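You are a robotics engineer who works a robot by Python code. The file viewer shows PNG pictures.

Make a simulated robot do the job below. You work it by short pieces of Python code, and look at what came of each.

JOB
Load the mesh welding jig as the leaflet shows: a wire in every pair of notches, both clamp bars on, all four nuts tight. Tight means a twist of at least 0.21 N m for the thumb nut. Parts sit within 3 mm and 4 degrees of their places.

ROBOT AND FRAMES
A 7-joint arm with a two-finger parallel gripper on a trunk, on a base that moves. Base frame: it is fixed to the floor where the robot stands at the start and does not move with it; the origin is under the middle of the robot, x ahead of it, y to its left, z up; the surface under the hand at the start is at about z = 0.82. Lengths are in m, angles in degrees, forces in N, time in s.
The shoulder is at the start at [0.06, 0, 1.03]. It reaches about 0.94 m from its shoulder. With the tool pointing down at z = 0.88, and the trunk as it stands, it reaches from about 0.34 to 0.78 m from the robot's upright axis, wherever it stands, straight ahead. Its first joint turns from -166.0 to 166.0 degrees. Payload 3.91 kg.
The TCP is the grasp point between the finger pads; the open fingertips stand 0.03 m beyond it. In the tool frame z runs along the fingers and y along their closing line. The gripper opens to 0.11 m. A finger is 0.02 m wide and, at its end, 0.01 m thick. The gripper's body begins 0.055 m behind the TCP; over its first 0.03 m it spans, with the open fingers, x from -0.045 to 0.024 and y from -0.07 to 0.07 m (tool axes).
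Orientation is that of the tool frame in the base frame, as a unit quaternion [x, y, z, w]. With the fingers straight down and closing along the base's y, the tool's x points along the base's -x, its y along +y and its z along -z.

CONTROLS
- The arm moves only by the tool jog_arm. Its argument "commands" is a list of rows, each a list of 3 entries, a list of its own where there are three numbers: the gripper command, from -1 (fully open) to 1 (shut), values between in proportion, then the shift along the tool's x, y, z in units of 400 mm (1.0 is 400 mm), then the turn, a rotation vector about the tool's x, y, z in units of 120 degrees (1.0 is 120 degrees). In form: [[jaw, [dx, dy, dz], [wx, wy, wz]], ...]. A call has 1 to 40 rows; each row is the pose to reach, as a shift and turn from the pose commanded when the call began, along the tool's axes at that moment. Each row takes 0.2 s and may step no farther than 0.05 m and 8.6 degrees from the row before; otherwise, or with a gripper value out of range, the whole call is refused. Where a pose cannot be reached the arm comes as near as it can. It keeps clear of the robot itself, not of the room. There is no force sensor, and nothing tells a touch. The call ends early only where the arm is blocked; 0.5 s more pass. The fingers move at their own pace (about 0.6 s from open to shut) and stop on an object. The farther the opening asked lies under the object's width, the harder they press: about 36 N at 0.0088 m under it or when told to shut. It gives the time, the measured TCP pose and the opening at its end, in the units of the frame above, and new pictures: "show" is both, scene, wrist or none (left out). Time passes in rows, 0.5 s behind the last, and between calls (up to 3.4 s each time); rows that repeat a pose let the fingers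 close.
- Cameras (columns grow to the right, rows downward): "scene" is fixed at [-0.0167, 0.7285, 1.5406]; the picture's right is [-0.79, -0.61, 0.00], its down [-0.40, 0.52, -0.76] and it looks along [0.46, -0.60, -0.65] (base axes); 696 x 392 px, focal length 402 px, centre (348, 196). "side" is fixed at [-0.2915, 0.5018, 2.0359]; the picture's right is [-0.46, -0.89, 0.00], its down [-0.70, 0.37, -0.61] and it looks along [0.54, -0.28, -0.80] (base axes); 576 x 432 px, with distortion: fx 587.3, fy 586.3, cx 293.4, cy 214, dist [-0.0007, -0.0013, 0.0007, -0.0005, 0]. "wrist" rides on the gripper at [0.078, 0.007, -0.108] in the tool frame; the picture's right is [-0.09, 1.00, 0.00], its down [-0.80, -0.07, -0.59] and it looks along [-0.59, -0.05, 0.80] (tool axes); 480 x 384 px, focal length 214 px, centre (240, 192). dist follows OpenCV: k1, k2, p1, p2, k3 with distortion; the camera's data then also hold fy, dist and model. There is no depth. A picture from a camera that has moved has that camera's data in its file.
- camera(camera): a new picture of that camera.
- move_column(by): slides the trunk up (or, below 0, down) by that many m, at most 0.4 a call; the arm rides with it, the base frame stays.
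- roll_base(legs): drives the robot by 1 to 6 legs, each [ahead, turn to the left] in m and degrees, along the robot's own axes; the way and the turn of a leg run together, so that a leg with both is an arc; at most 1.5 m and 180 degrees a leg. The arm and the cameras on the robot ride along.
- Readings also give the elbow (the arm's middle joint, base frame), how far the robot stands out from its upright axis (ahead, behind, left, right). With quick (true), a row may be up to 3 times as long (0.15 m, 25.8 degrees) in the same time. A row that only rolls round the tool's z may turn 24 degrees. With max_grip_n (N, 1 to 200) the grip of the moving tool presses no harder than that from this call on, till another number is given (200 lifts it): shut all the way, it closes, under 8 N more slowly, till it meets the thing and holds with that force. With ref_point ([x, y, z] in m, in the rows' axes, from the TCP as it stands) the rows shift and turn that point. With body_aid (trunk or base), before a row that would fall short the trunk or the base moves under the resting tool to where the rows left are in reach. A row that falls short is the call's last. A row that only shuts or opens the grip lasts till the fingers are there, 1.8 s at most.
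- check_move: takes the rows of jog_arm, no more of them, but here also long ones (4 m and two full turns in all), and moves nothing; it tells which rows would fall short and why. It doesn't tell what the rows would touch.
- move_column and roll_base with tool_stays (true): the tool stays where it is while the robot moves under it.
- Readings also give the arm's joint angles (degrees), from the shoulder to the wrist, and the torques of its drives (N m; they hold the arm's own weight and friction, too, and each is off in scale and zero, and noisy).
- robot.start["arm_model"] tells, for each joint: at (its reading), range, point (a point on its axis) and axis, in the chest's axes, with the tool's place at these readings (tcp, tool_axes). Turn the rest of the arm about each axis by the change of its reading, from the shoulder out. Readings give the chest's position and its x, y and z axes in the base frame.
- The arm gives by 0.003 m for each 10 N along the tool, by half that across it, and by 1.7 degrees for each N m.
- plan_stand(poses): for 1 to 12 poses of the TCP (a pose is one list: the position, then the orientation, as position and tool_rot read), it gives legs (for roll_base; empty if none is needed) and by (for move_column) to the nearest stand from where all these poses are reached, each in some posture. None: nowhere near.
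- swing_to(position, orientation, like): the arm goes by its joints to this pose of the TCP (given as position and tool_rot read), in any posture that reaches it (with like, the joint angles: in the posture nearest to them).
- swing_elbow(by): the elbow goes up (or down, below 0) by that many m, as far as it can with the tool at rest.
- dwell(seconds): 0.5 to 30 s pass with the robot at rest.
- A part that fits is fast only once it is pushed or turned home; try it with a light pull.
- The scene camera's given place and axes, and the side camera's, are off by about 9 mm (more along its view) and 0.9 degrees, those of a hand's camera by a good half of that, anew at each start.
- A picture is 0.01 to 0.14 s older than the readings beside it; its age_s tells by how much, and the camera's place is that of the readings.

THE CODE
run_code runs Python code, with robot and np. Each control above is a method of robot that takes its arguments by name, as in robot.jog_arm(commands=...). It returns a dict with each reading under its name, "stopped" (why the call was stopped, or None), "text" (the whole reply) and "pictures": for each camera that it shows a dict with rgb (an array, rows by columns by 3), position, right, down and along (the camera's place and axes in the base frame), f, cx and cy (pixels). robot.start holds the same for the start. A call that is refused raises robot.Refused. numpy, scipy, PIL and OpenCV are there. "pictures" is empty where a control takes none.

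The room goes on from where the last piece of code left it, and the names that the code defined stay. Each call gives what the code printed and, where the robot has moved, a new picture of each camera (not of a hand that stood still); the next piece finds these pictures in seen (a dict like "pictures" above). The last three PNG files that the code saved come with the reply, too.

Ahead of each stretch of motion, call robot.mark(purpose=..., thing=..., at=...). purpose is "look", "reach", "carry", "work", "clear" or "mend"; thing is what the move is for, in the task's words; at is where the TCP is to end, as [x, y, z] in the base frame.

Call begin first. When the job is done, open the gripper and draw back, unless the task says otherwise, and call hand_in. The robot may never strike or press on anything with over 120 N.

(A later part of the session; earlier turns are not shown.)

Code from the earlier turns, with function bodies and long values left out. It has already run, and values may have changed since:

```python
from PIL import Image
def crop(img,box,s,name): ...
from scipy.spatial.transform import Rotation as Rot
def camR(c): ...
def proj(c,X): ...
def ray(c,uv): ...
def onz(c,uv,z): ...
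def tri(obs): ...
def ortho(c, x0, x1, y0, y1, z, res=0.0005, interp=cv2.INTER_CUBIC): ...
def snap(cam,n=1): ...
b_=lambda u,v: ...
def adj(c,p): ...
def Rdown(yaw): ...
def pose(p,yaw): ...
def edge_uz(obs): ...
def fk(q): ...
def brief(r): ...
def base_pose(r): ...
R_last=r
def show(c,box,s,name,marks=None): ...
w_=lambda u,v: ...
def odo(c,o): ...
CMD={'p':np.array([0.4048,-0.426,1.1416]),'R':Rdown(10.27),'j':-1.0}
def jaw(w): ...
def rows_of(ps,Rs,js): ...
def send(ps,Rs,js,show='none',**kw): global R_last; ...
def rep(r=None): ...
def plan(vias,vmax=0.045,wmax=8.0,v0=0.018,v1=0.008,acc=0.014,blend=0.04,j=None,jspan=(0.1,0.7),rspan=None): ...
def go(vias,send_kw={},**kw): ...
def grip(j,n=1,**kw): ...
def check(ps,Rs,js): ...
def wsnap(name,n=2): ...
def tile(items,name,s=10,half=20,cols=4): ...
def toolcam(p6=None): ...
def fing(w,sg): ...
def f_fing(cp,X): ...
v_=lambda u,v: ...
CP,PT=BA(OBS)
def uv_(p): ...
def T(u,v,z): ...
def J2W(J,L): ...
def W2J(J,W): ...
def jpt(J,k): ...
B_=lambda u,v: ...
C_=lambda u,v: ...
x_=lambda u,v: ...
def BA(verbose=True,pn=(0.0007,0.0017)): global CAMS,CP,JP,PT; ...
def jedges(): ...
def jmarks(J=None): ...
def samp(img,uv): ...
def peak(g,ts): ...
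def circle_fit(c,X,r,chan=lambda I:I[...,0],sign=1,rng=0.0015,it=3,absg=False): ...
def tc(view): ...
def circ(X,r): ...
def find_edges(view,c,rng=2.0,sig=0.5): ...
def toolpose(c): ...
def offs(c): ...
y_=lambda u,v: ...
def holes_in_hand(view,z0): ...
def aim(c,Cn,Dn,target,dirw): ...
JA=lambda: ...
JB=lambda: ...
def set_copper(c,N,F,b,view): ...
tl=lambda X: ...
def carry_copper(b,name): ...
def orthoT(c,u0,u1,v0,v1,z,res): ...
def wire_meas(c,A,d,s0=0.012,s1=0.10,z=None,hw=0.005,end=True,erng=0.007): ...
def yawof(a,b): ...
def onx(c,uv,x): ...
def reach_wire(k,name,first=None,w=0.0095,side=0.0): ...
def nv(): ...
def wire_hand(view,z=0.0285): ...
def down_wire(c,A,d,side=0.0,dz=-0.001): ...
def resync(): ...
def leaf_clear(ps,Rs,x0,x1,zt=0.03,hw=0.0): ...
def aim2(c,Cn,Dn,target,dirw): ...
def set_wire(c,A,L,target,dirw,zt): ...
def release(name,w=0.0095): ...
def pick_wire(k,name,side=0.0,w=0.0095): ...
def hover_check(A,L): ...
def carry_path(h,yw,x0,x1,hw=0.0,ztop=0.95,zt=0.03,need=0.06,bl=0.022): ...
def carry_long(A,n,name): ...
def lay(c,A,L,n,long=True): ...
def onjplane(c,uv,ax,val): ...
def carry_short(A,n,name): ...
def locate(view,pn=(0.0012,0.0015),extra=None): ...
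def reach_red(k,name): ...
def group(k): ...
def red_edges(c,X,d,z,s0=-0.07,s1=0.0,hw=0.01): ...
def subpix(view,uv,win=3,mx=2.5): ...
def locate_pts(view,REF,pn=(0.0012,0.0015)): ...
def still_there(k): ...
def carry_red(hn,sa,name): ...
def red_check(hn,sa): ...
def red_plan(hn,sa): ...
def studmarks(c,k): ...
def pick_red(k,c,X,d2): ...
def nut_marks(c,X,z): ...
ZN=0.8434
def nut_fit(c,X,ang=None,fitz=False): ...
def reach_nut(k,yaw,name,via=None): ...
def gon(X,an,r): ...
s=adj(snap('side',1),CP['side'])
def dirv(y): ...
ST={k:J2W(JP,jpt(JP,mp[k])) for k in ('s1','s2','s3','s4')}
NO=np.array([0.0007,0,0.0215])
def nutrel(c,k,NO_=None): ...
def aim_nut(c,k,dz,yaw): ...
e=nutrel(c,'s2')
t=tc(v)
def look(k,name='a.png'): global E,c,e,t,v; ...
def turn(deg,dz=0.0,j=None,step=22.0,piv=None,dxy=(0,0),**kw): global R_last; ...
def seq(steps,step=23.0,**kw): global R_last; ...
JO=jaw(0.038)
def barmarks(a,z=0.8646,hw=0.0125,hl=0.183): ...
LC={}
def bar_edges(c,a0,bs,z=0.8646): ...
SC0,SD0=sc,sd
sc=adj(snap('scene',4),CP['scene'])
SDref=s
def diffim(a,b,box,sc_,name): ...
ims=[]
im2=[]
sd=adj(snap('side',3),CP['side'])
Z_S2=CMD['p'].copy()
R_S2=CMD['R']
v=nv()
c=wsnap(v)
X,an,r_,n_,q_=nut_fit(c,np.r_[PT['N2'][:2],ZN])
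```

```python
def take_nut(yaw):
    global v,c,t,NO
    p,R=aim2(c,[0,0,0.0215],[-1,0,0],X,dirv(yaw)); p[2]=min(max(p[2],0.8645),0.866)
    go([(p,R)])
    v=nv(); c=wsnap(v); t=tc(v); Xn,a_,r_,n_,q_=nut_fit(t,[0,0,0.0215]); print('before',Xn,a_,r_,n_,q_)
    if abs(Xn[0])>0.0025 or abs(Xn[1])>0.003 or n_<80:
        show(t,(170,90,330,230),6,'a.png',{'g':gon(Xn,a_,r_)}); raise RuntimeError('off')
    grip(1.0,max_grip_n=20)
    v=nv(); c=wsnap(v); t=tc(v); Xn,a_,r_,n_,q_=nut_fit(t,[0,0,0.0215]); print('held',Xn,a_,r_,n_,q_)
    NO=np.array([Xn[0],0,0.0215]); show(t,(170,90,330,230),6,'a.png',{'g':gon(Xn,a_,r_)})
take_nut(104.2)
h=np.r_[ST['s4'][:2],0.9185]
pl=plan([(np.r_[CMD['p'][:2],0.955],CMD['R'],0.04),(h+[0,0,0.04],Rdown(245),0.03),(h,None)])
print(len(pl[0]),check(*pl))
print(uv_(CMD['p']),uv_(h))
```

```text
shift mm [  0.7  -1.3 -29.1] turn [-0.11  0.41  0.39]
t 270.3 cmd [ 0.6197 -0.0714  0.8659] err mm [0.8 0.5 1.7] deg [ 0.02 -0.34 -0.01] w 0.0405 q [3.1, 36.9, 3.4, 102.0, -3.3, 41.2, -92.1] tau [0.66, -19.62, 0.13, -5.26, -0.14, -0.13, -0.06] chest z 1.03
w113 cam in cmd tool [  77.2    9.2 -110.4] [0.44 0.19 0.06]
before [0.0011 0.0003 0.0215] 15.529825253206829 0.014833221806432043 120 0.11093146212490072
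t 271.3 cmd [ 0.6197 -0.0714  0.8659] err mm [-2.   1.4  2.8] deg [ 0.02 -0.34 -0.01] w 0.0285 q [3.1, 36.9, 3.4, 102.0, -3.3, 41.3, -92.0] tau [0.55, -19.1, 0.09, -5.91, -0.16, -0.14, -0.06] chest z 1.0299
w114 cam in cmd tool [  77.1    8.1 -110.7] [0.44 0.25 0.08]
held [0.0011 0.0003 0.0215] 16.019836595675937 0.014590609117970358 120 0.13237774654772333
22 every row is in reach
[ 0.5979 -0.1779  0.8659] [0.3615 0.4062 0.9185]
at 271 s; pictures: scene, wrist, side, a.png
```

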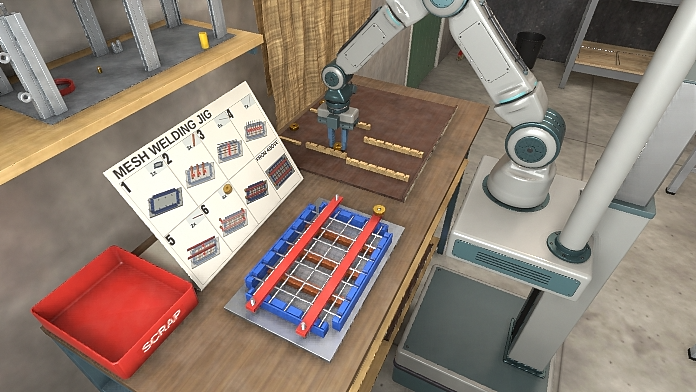

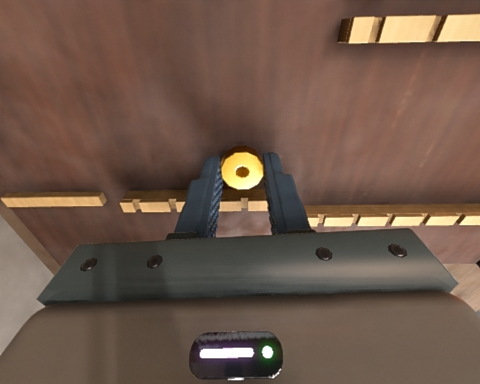

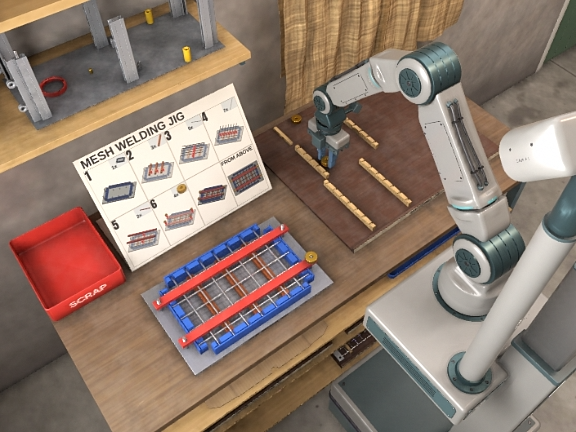

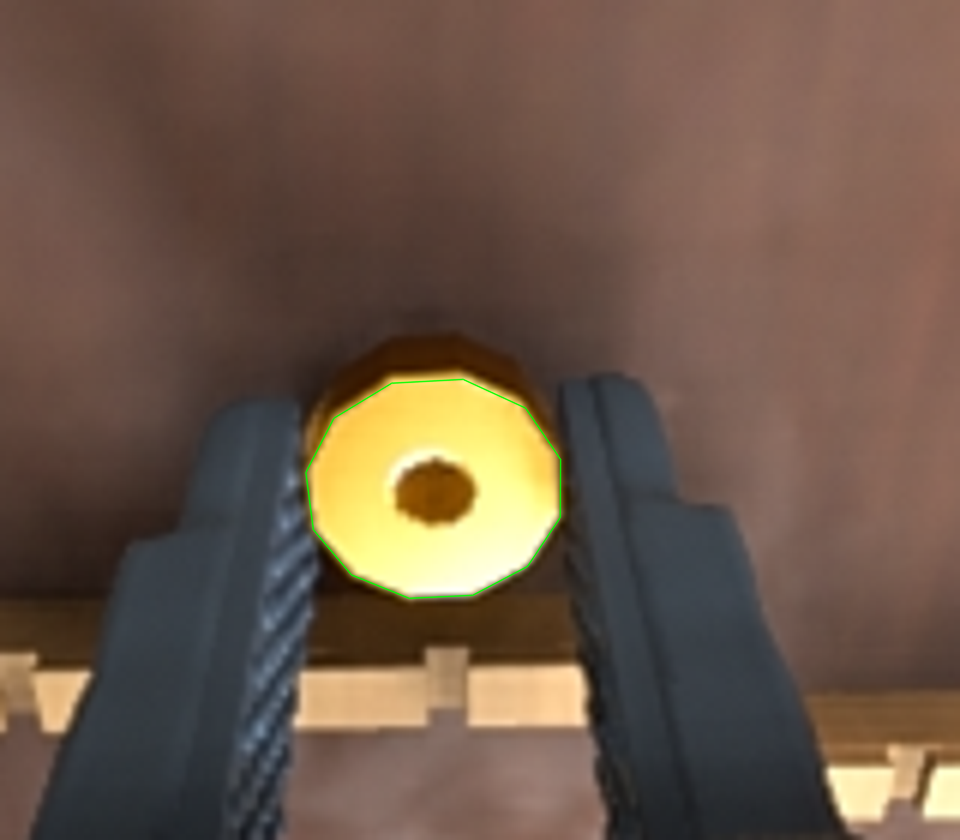

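```python
NO=np.array([0.0009,0,0.022])
def carry_nut(k,name,yaw,via=None,zh=0.920):
    R=Rdown(yaw); h=np.r_[ST[k][:2]-R.apply(NO)[:2]-np.array([0,0.0007]),zh]
    pl=plan([(np.r_[CMD['p'][:2],0.955],CMD['R'],0.04)]+(via or [])+[(h+[0,0,0.04],R,0.025),(h,None)])
    ck=check(*pl); print(len(pl[0]),ck)
    if 'every row' not in ck: raise RuntimeError('check')
    robot.mark(purpose='carry',thing=name,at=[ST[k][0],ST[k][1],0.906]); rep(send(*pl)); look(k)
    show(c,(0,0,480,260),2.5,'b.png',jmarks()); print([l for l in R_last['text'].split('\n') if 'allow' in l])
carry_nut('s4','thumb nut 2',245)
```

```text
22 every row is in reach
t 276.2 cmd [0.2851 0.4613 0.92  ] err mm [ 0.8 -0.4 -0.4] deg [ 0.06 -0.1  -0.16] w 0.0286 q [-44.5, 54.6, 38.1, 67.5, -33.1, 68.1, -152.2] tau [1.25, -24.18, 4.29, -5.99, -0.01, 0.01, -0.07] chest z 1.0295
w115 cam in cmd tool [  76.1    6.8 -109.3] [0.02 0.24 0.12]
w115 edges 13 inliers 43 med px 0.13 corr [ 0.1 -2.  -0.3  0.6  3.1  0.7]
true-cmd mm [ 0.4 -0.6 -0.8] deg [ 0.17 -0.25 -0.04] | in jig [-0.0573  0.1687  0.9192] yaw-jig -124.75
nut bottom - stud top (a,b,z) mm [ 0.37 -1.24  3.73] tilt [-0.17  0.25]
nut in hand [0.0014 0.0002 0.0215] 15.3 0.01459 110 0.13
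["joints allow a turn about the tool's z of: [360.0, -30.0]"]
at 276 s; pictures: scene, wrist, side, a.png, b.png
```

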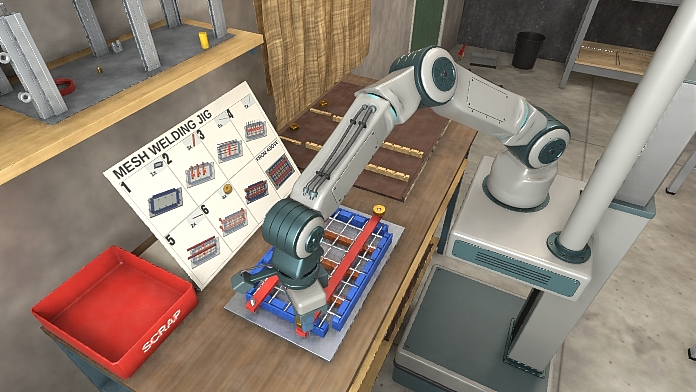

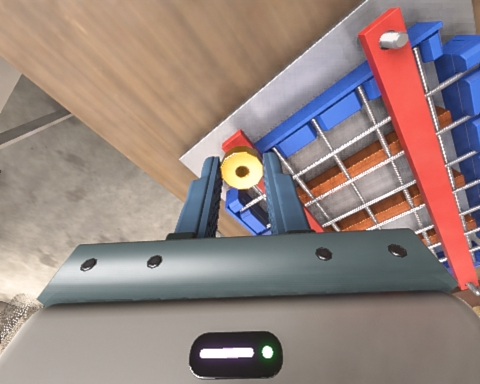

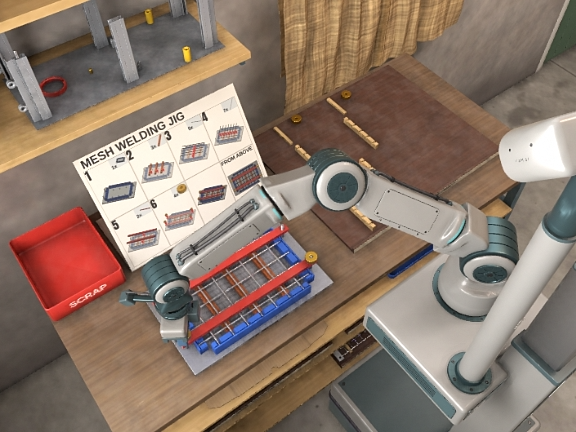

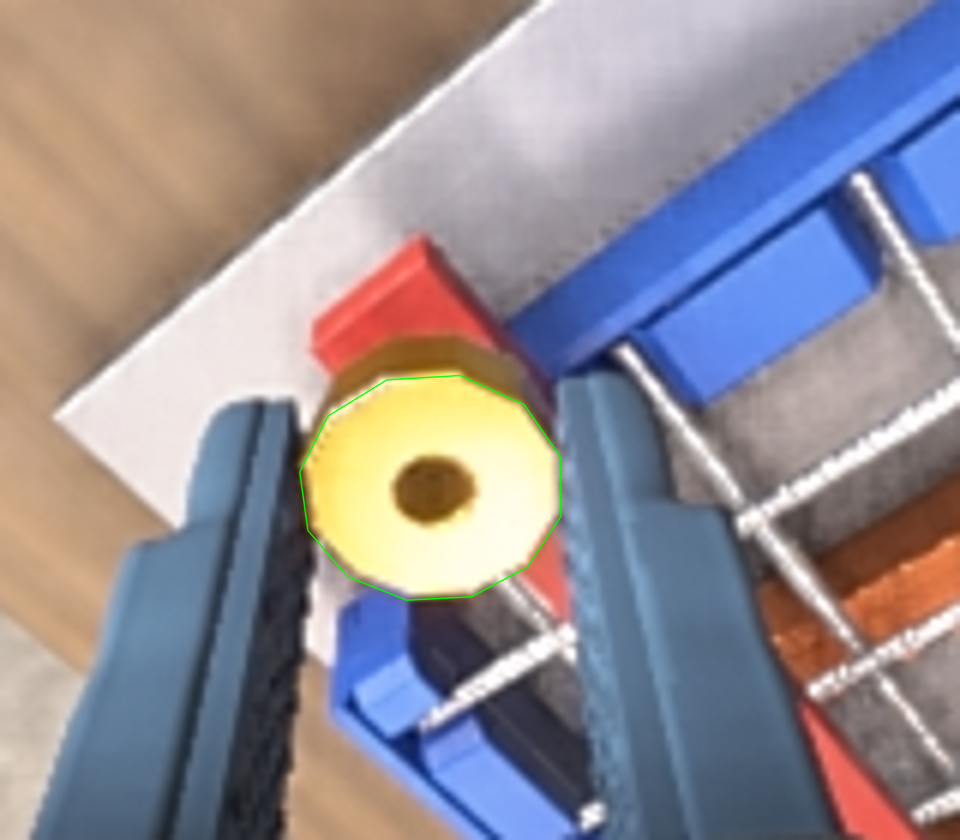

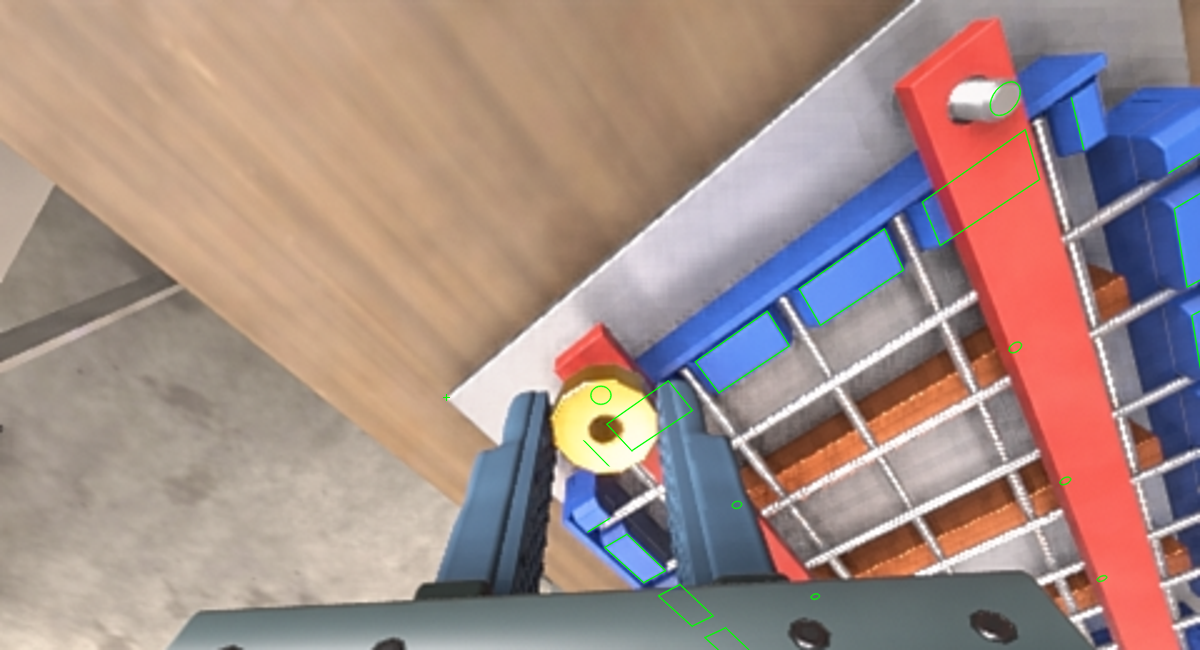

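```python
p1=CMD['p']-np.r_[e[:2],0.0015]; p2=p1-[0,0,e[2]-0.0015+0.002]
r=send([p1,(p1+p2)/2,p2],[CMD['R']]*3,[1.0]*3); rep(r)
look('s4')
```

```text
t 277.3 cmd [0.2845 0.4625 0.9143] err mm [ 1.   0.9 -1.7] deg [ 0.06 -0.1  -0.16] w 0.0286 q [-44.8, 55.4, 37.9, 67.1, -33.3, 67.8, -152.1] tau [0.83, -24.22, 4.0, -5.83, -0.15, -0.17, -0.05] chest z 1.0304
w116 cam in cmd tool [  79.1    6.  -106.8] [-0.06  0.19  0.11]
w116 edges 11 inliers 36 med px 0.1 corr [ 1.1  0.5 -0.6  0.  -0.1  1.2]
true-cmd mm [ 0.6  0.3 -1.5] deg [ 0.13 -0.17 -0.17] | in jig [-0.0573  0.1709  0.9128] yaw-jig -124.87
nut bottom - stud top (a,b,z) mm [ 0.32  0.85 -2.71] tilt [-0.13  0.17]
nut in hand [0.0015 0.0002 0.0215] 15.3 0.01454 110 0.13
at 277 s; pictures: scene, wrist, side, a.png
```

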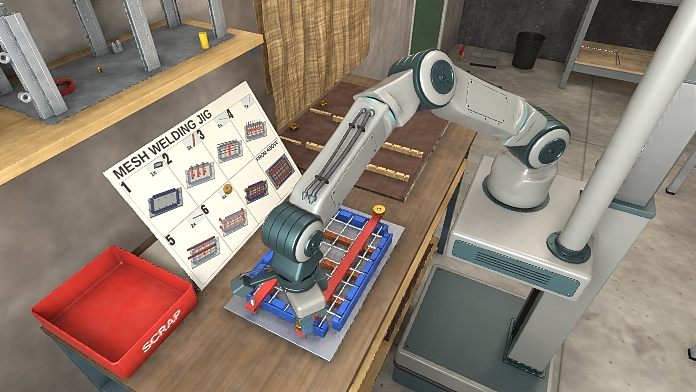

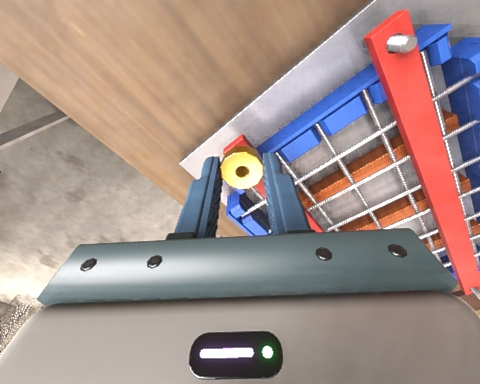

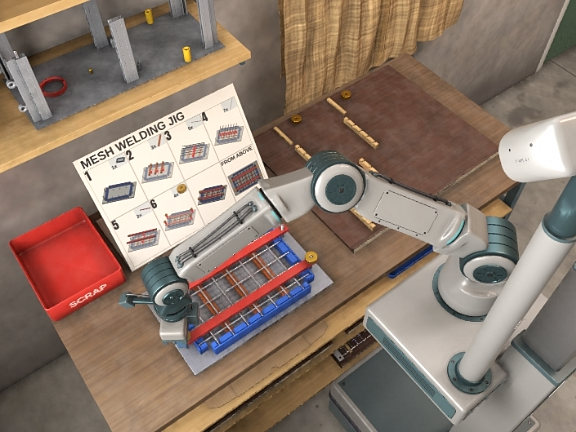

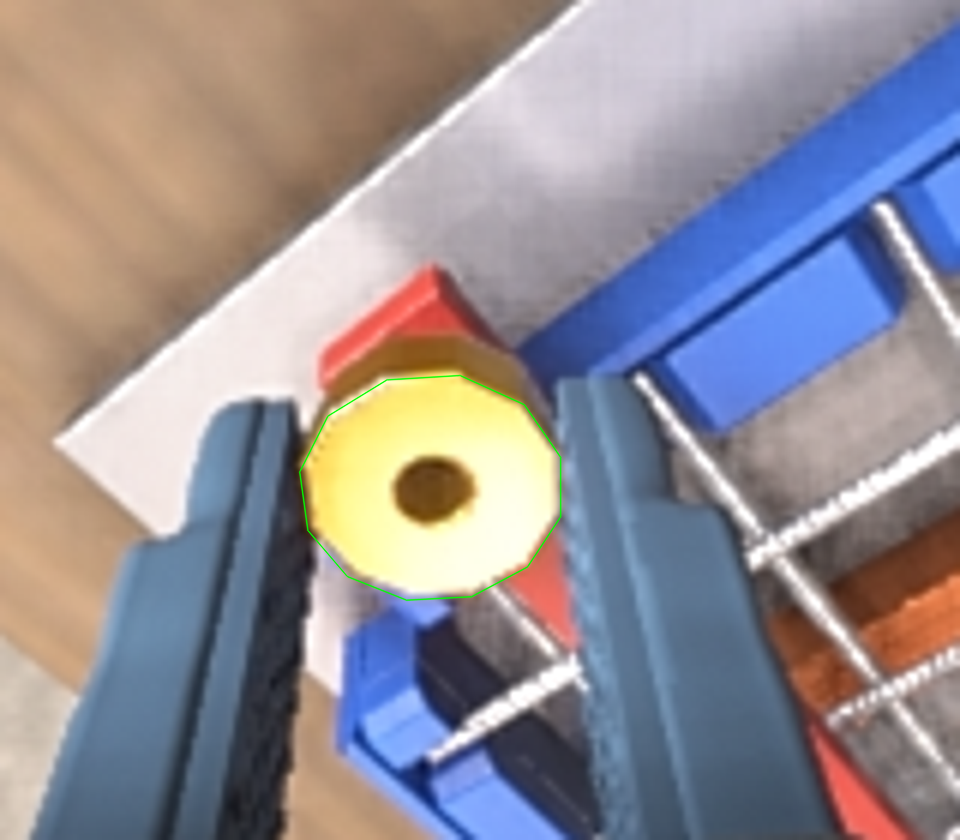

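```python
p1=CMD['p']-np.r_[e[:2]*0.7,0.003]; p2=p1-[0,0,0.0025]; p3=p2-[0,0,0.0012]
r=send([p1,p2,p3],[CMD['R']]*3,[1.0]*3); rep(r)
look('s4')
```

```text
t 277.9 cmd [0.2844 0.4618 0.9076] err mm [0.4 1.2 0.8] deg [ 0.06 -0.1  -0.16] w 0.0286 q [-44.7, 55.6, 37.8, 67.5, -33.4, 67.2, -152.0] tau [0.4, -22.5, 3.61, -5.3, -0.11, -0.11, -0.05] chest z 1.0305
w117 cam in cmd tool [  79.5    5.8 -110.5] [0.07 0.2  0.15]
w117 edges 11 inliers 33 med px 0.08 corr [ 2.  -0.1  0.2  0.5  0.   0.9]
true-cmd mm [1.2 0.5 1.2] deg [ 0.22 -0.06 -0.19] | in jig [-0.057   0.1703  0.9088] yaw-jig -124.9
nut bottom - stud top (a,b,z) mm [ 0.6   0.39 -6.7 ] tilt [-0.22  0.06]
nut in hand [0.0017 0.0002 0.0215] 15.3 0.01454 110 0.16
at 278 s; pictures: scene, wrist, side, a.png
```

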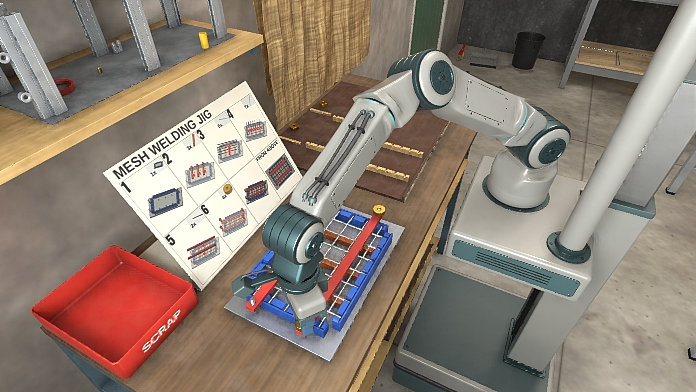

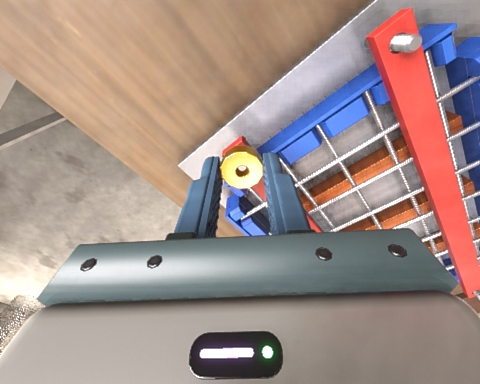

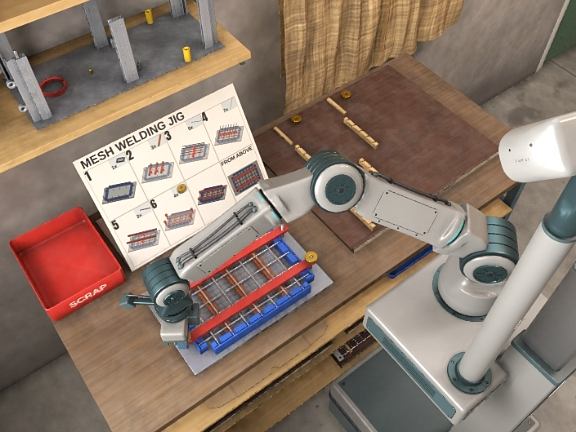

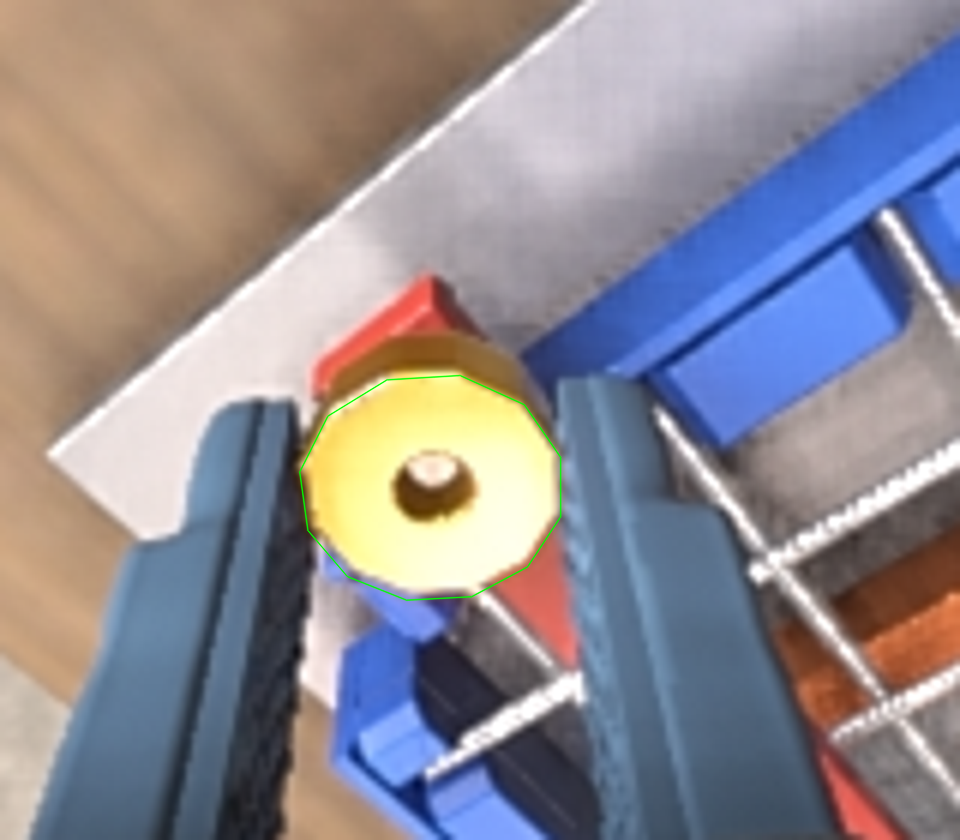

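```python
NO=np.array([0.0006,0,0.0235])
robot.mark(purpose='work',thing='thumb nut 2',at=[ST['s4'][0],ST['s4'][1],0.903])
turn(360,0.0008,step=23)
look('s4'); print([l for l in R_last['text'].split('\n') if 'allow' in l or 'elbow' in l])
```

```text
t 281.6 cmd [0.2844 0.4618 0.9068] err mm [0.6 1.7 1.1] deg [ 0.32 -0.07 -0.16] w 0.0286 q [-83.5, 55.7, -38.2, 67.9, 33.8, 66.7, 170.4] tau [1.77, -22.59, -4.46, -5.13, -0.24, 0.31, -0.2] chest z 1.0313
w118 cam in cmd tool [  77.6    6.5 -110.8] [0.14 0.45 0.13]
w118 edges 11 inliers 31 med px 0.08 corr [ 1.3 -1.1 -0.1  0.2 -0.   0.3]
true-cmd mm [1.  0.2 0.8] deg [ 0.47 -0.08 -0.14] | in jig [-0.0572  0.17    0.9076] yaw-jig -124.85
nut bottom - stud top (a,b,z) mm [ 0.28  0.01 -9.4 ] tilt [-0.47  0.08]
nut in hand [0.0017 0.0003 0.0215] 14.9 0.01445 107 0.14
['elbow: [0.1101, 0.1758, 1.2206]', "joints allow a turn about the tool's z of: [10.0, -360.0]"]
at 282 s; pictures: scene, wrist, side, a.png
```

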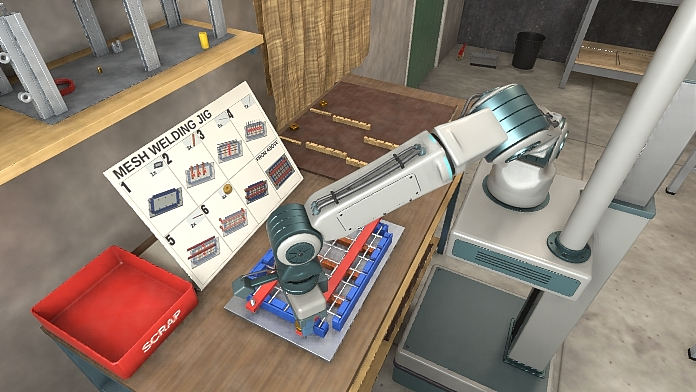

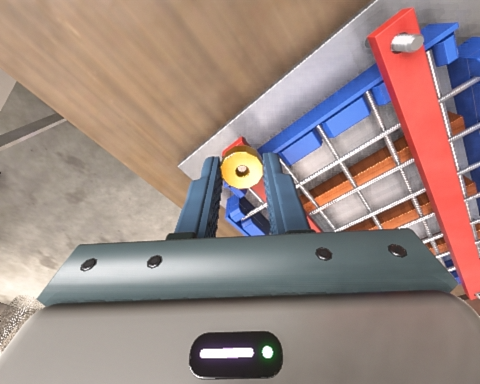

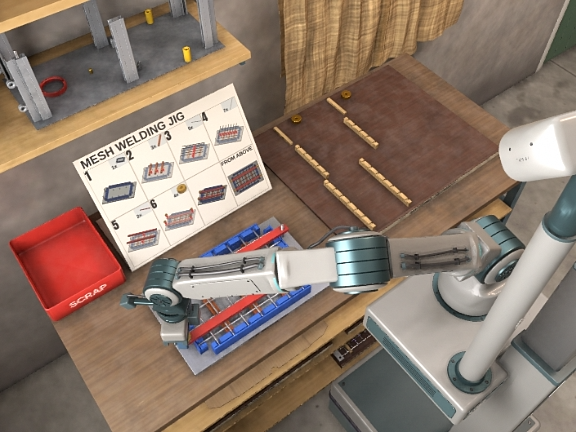

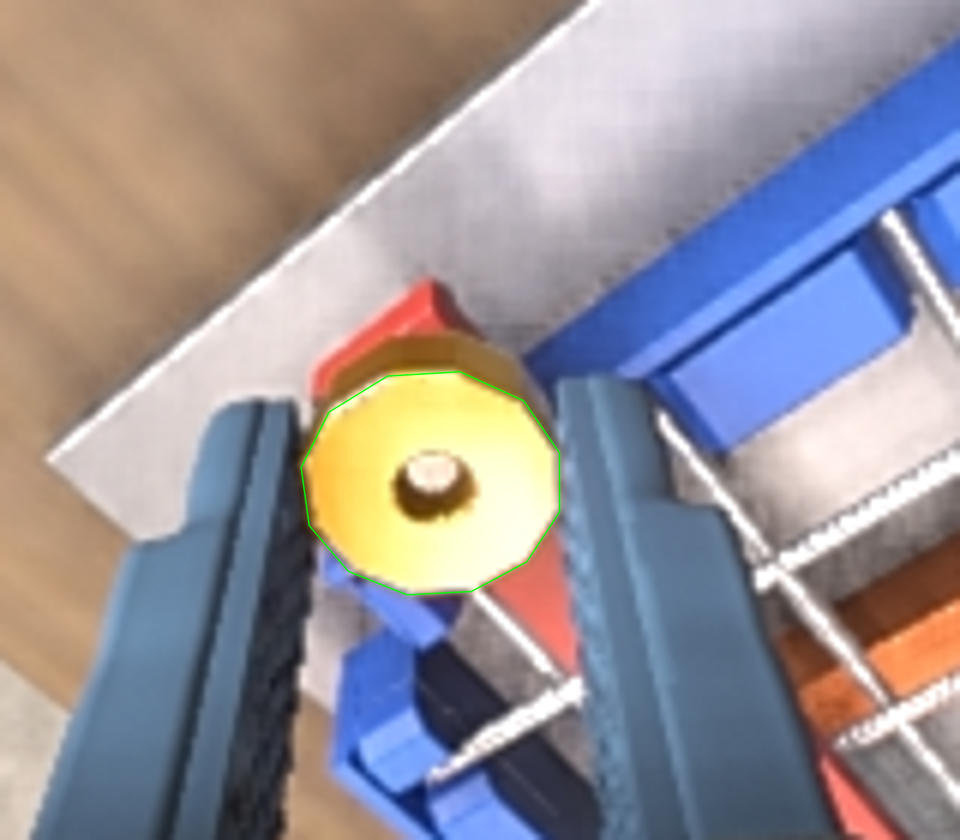

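```python
AX=ST['s4'][:2]-np.array([0.0008,0.0003]); NO=np.array([0,0,0.0215]); PITCH=0.00125
def stroke(back,fwd,z0=None):
    z0=CMD['p'][2] if z0 is None else z0
    seq([('j',JO),('t',-back,np.r_[AX,z0]),('j',1.0),('t',fwd,np.r_[AX,z0-PITCH*fwd/360])])
    w=R_last['grip_width']; tau=R_last['joint torques'][6]
    if not 0.0275<w<0.0305 or tau>0.08: raise RuntimeError(f'check w {w} tau {tau}')
stroke(360,330,0.9063); look('s4')
stroke(330,330); look('s4')
stroke(330,330); look('s4')
```

```text
t 289.7 cmd [0.2847 0.4625 0.9052] err mm [1. 2. 0.] deg [-0.08  0.08 -0.13] w 0.0286 q [-80.6, 54.7, -32.2, 67.2, 28.5, 65.7, 143.3] tau [0.38, -23.69, -3.55, -6.9, -0.02, -0.21, -0.09] chest z 1.0314
w119 cam in cmd tool [  77.8    6.4 -107.9] [0.01 0.03 0.11]
w119 edges 13 inliers 38 med px 0.15 corr [ 1.4 -0.6 -0.4  0.5  0.1 -0.5]
true-cmd mm [ 1.2 -0.1 -1. ] deg [ 0.05  0.02 -0.08] | in jig [-0.0567  0.1704  0.9041] yaw-jig -94.79
nut bottom - stud top (a,b,z) mm [  0.33  -0.39 -10.88] tilt [-0.05 -0.02]
nut in hand [0.0002 0.0001 0.0215] 14.6 0.0146 120 0.11
t 297.8 cmd [0.2847 0.4625 0.904 ] err mm [ 1.6 -1.3 -1.3] deg [ 0.    0.   -0.38] w 0.0286 q [-80.8, 54.9, -32.8, 67.4, 29.2, 65.6, 143.2] tau [1.49, -25.77, -4.94, -8.1, 0.07, -0.88, -0.06] chest z 1.0305
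w120 cam in cmd tool [  76.9    7.4 -107.3] [0.21 0.14 0.56]
w120 edges 13 inliers 41 med px 0.11 corr [ 1.5 -0.6 -1.4  0.5  0.3 -0.6]
true-cmd mm [ 1.3 -0.1 -0.9] deg [ 0.15  0.23 -0.53] | in jig [-0.0566  0.1704  0.9031] yaw-jig -95.24
nut bottom - stud top (a,b,z) mm [  0.3   -0.33 -11.95] tilt [-0.15 -0.23]
nut in hand [0.0002 0.     0.0215] 14.3 0.01462 120 0.12
t 305.8 cmd [0.2847 0.4625 0.9029] err mm [ 1.5 -1.4  0.1] deg [ 0.17 -0.15 -0.22] w 0.0286 q [-80.5, 54.6, -32.1, 67.5, 28.5, 65.4, 143.2] tau [0.33, -22.06, -3.7, -5.51, 0.1, -0.27, 0.01] chest z 1.0303
w121 cam in cmd tool [  77.8    7.3 -110.1] [0.14 0.12 0.1 ]
w121 edges 13 inliers 38 med px 0.13 corr [ 0.7 -0.7  0.1  0.3 -0.  -1. ]
true-cmd mm [ 1.1 -0.1  0.7] deg [ 0.12  0.18 -0.06] | in jig [-0.0568  0.1703  0.9035] yaw-jig -94.77
nut bottom - stud top (a,b,z) mm [  0.13  -0.37 -11.49] tilt [-0.12 -0.18]
nut in hand [0.0012 0.0001 0.0215] 15.1 0.01446 120 0.13
at 306 s; pictures: scene, wrist, side, a.png
```

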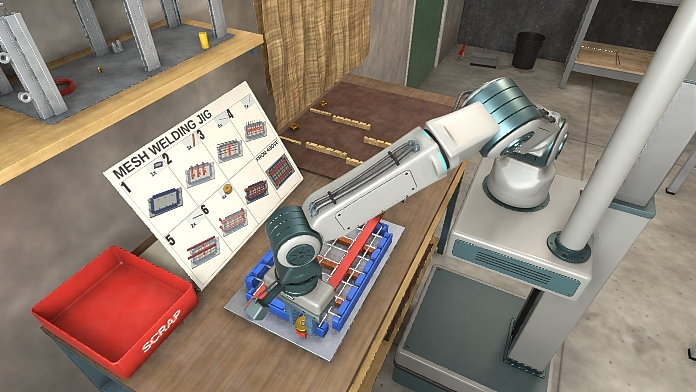

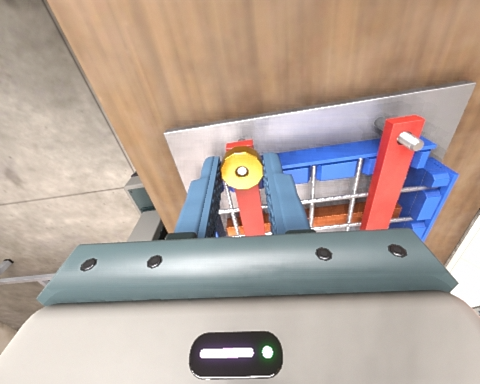

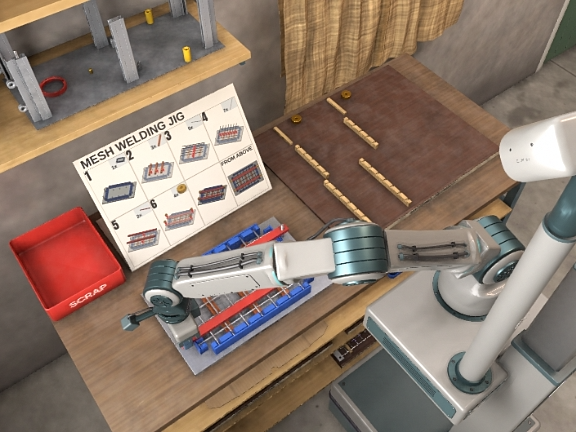

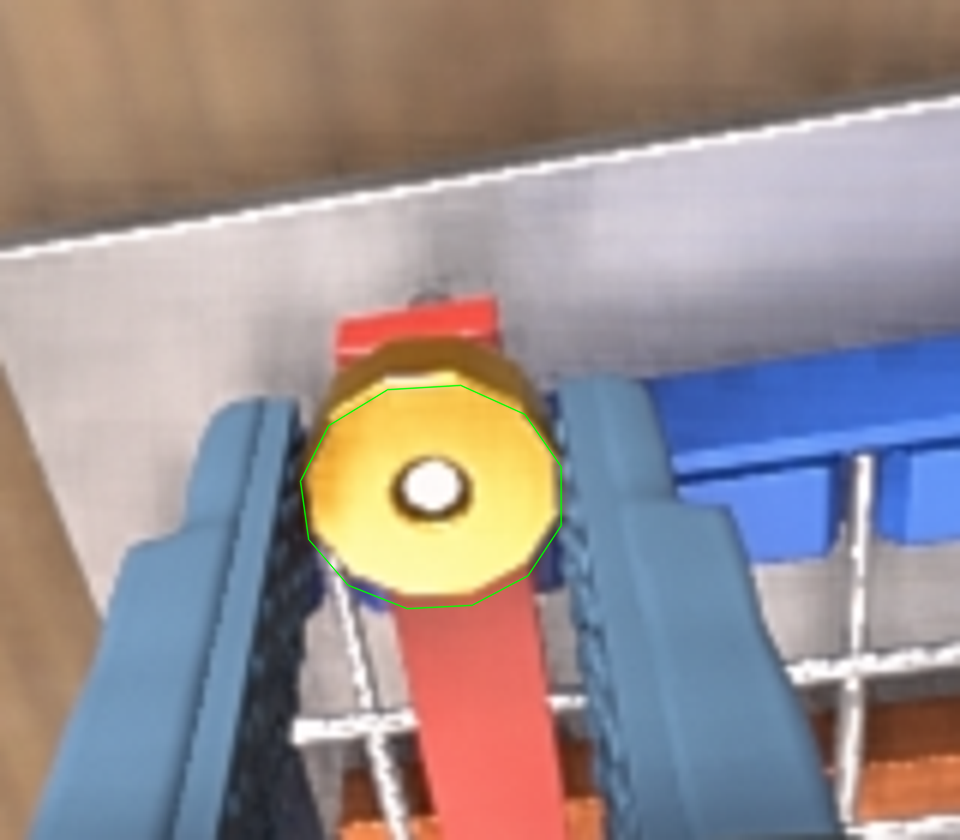

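```python
seq([('j',JO),('t',-270,np.r_[AX,0.9017]),('j',1.0),('t',120,np.r_[AX,0.9014])]); look('s4')
```

```text
t 311.4 cmd [0.2847 0.4625 0.9014] err mm [1.2 1.6 0.7] deg [ 0.18 -0.29 -0.  ] w 0.0288 q [-64.6, 50.8, -1.0, 67.7, 0.6, 61.3, 9.0] tau [0.71, -24.95, 0.44, -7.43, 0.31, 0.15, 0.04] chest z 1.0299
w122 cam in cmd tool [  78.1    6.6 -108.6] [ 0.2  -0.3   0.11]
w122 edges 18 inliers 62 med px 0.12 corr [-0.5 -0.8  0.4  0.3  0.3 -2.4]
true-cmd mm [ 1.2  0.2 -0.6] deg [ 0.14 -0.35  0.01] | in jig [-0.0567  0.1706  0.9008] yaw-jig 55.3
nut bottom - stud top (a,b,z) mm [  0.57  -0.15 -14.18] tilt [-0.14  0.35]
nut in hand [0.0003 0.0004 0.0215] 10.2 0.01483 118 0.16
at 311 s; pictures: scene, wrist, side, a.png
```

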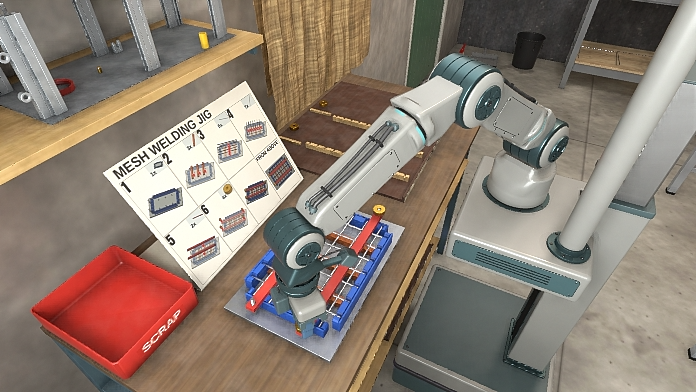

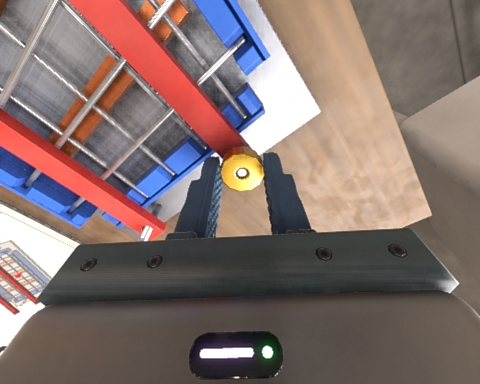

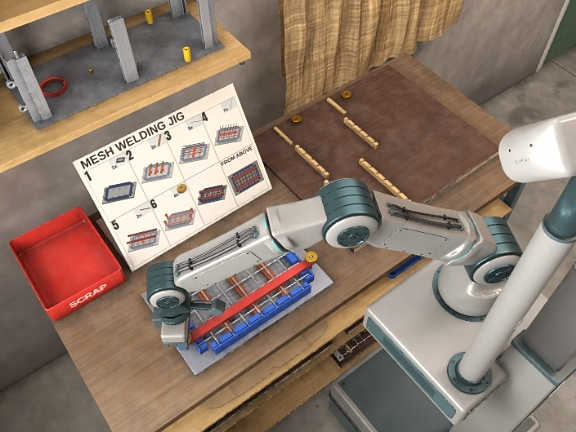

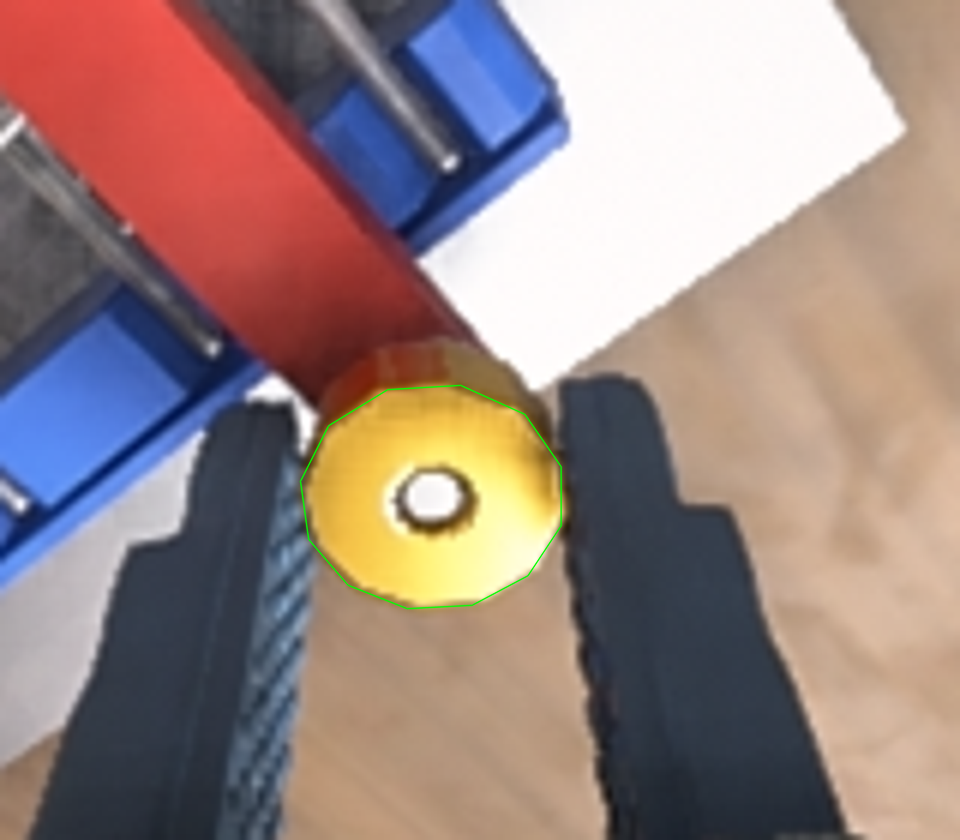

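```python
seq([('t',40,np.r_[AX,CMD['p'][2]-0.0001],14)]); look('s4')
```

```text
t 312.4 cmd [0.2847 0.4625 0.9013] err mm [0.8 0.5 0.5] deg [-0.09 -0.14  0.07] w 0.0295 q [-69.0, 51.2, -9.3, 67.3, 7.9, 62.1, 44.6] tau [-0.34, -23.75, -0.53, -7.37, 0.4, -0.26, 0.1] chest z 1.0299
w123 cam in cmd tool [  76.7    7.4 -108.5] [ 0.3  -0.07 -0.01]
w123 edges 17 inliers 51 med px 0.16 corr [-0.8 -1.2 -0.3 -0.3  0.6 -2.7]
true-cmd mm [ 1.  -0.  -0.6] deg [-0.3  -0.23  0.16] | in jig [-0.0569  0.1705  0.9007] yaw-jig 15.45
nut bottom - stud top (a,b,z) mm [  0.23  -0.54 -14.33] tilt [0.3  0.23]
nut in hand [0.0008 0.0002 0.0215] 1.1 0.0145 104 0.15
at 312 s; pictures: scene, wrist, side, a.png
```

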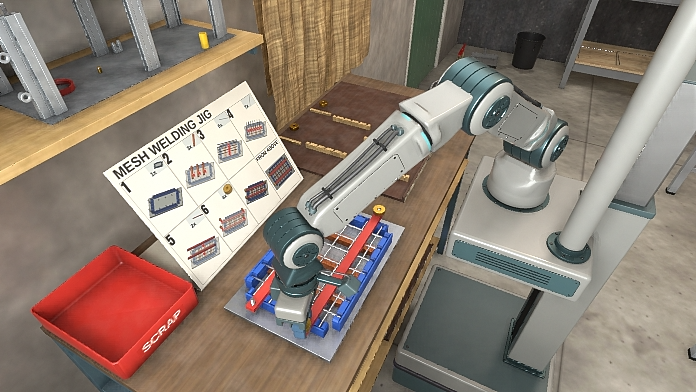

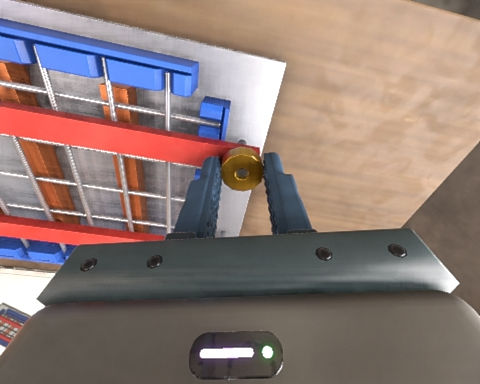

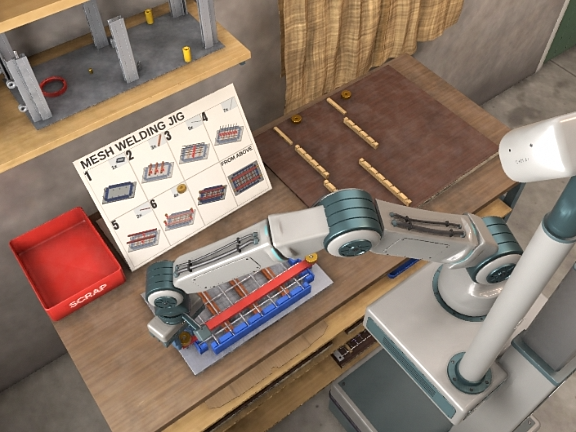

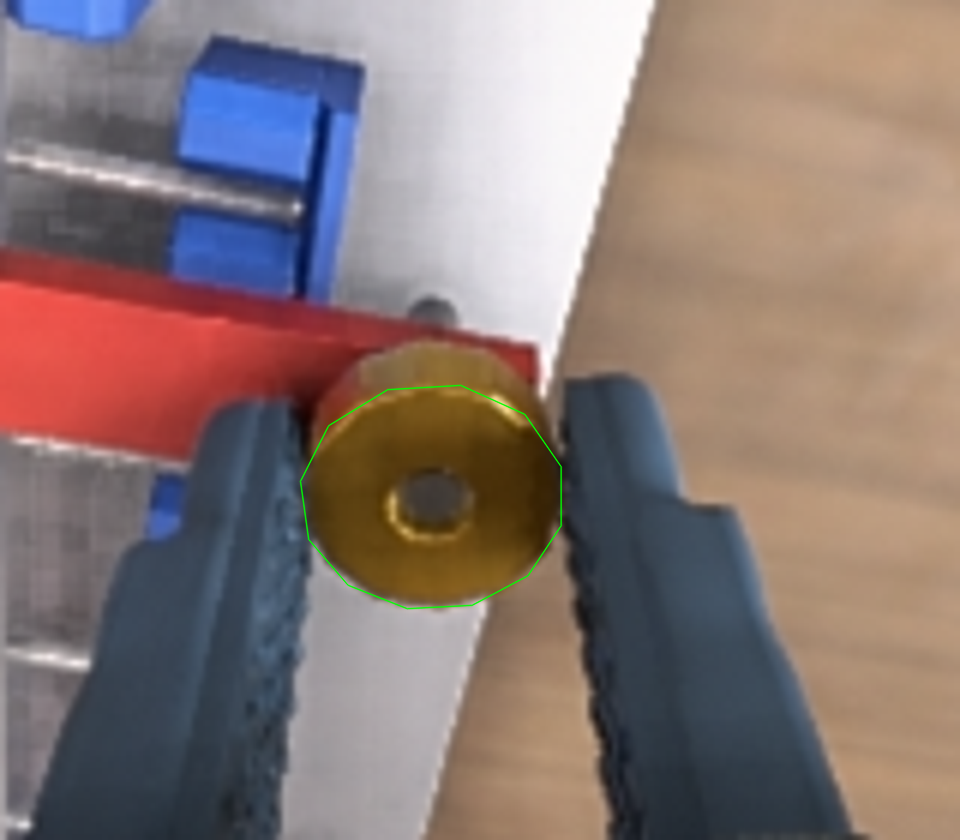

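```python
seq([('j',1.0),('t',24,None,8)],max_grip_n=200); look('s4')
```

```text
t 313.6 cmd [0.2847 0.4625 0.9013] err mm [1.7 1.  0.3] deg [-0.23 -0.12  0.95] w 0.0286 q [-71.4, 51.8, -14.0, 67.1, 12.1, 62.8, 65.4] tau [0.14, -23.63, -1.63, -6.75, 0.45, -0.28, 0.39] chest z 1.0299
w124 cam in cmd tool [  77.6    6.8 -108.6] [ 0.41 -0.02 -0.88]
w124 edges 16 inliers 45 med px 0.16 corr [-0.4  0.2  0.4 -1.1  0.6 -0.4]
true-cmd mm [ 1.7  0.2 -0.2] deg [-0.4  -0.09  0.92] | in jig [-0.0561  0.1706  0.9011] yaw-jig -7.79
nut bottom - stud top (a,b,z) mm [  0.9   -0.5  -13.95] tilt [0.4  0.09]
nut in hand [0.0012 0.0001 0.0215] 13.5 0.01466 119 0.2
at 314 s; pictures: scene, wrist, side, a.png
```

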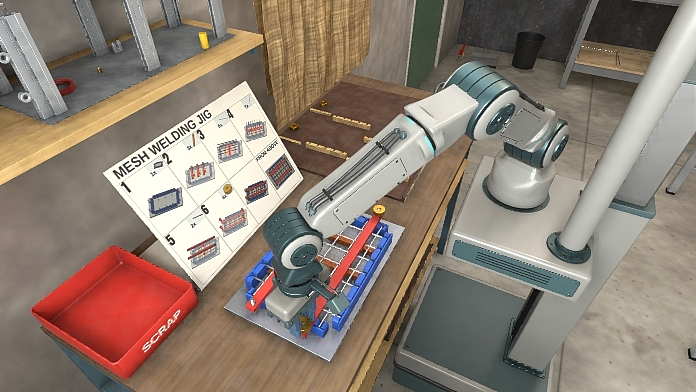

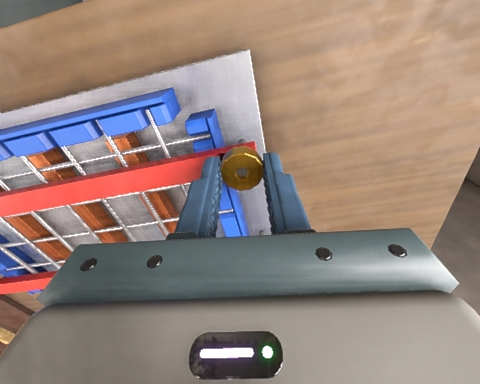

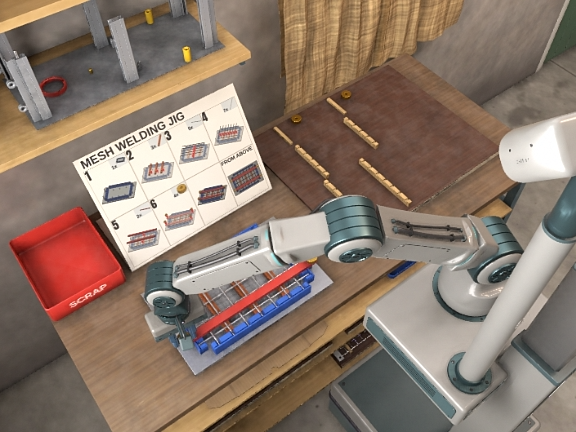

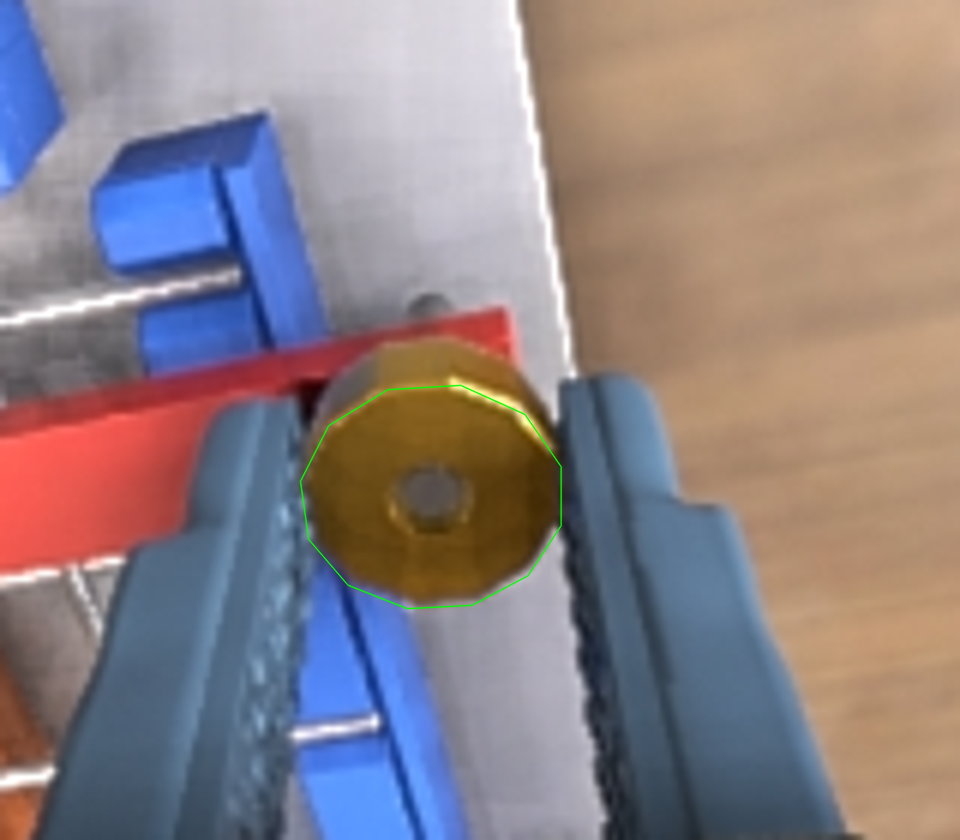

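```python
TIGHT={'s4':(R_last['joint torques'][6],0.95)}
release('thumb nut 2',0.041)
def revisit(k,name,pg,R):
    robot.mark(purpose='reach',thing=name,at=list(map(float,pg)))
    go([(np.r_[CMD['p'][:2],0.94],CMD['R'],0.02),(np.r_[pg[:2],0.94],R,0.02),(pg,None)])
    look(k)
Rg=R_S2*Rot.from_euler('z',120,degrees=True); print(yawof([0,0],Rg.apply([-1,0,0])))
revisit('s2','thumb nut 1',Z_S2-[0,0,0.0002],Rg)
sd=adj(snap('side',3),CP['side']); diffim(SDref,sd,(135,210,335,380),2.6,'b.png')
```

```text
t 314.1 cmd [0.2847 0.4625 0.9013] err mm [1.4 1.  0. ] deg [ 0.   -0.46 -0.2 ] w 0.0415 q [-71.8, 51.6, -14.4, 67.6, 12.2, 62.1, 66.4] tau [0.35, -24.29, -2.1, -6.66, 0.01, -0.11, -0.04] chest z 1.0299
73.29920121025759
t 317.4 cmd [0.3433 0.1255 0.9013] err mm [ 0.3 -0.1 -0. ] deg [ 0.14 -0.09 -0.13] w 0.0415 q [-43.0, 17.1, -3.1, 130.4, 1.5, 32.8, -24.1] tau [0.26, -12.35, -0.46, -4.69, -0.08, 0.02, -0.06] chest z 1.0301
w125 cam in cmd tool [  78.9    6.2 -108.9] [ 0.12 -0.04  0.23]
no edges
true-cmd mm [ 0.9 -0.4  0.1] deg [ 0.   -0.12 -0.23] | in jig [-0.0561 -0.172   0.9014] yaw-jig 63.36
nut bottom - stud top (a,b,z) mm [  0.88  -1.35 -13.58] tilt [0.3  0.01]
nut in hand [-0.0002  0.001   0.0215] 15.9 0.0148 118 0.21
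at 317 s; pictures: scene, wrist, side, a.png, b.png
```

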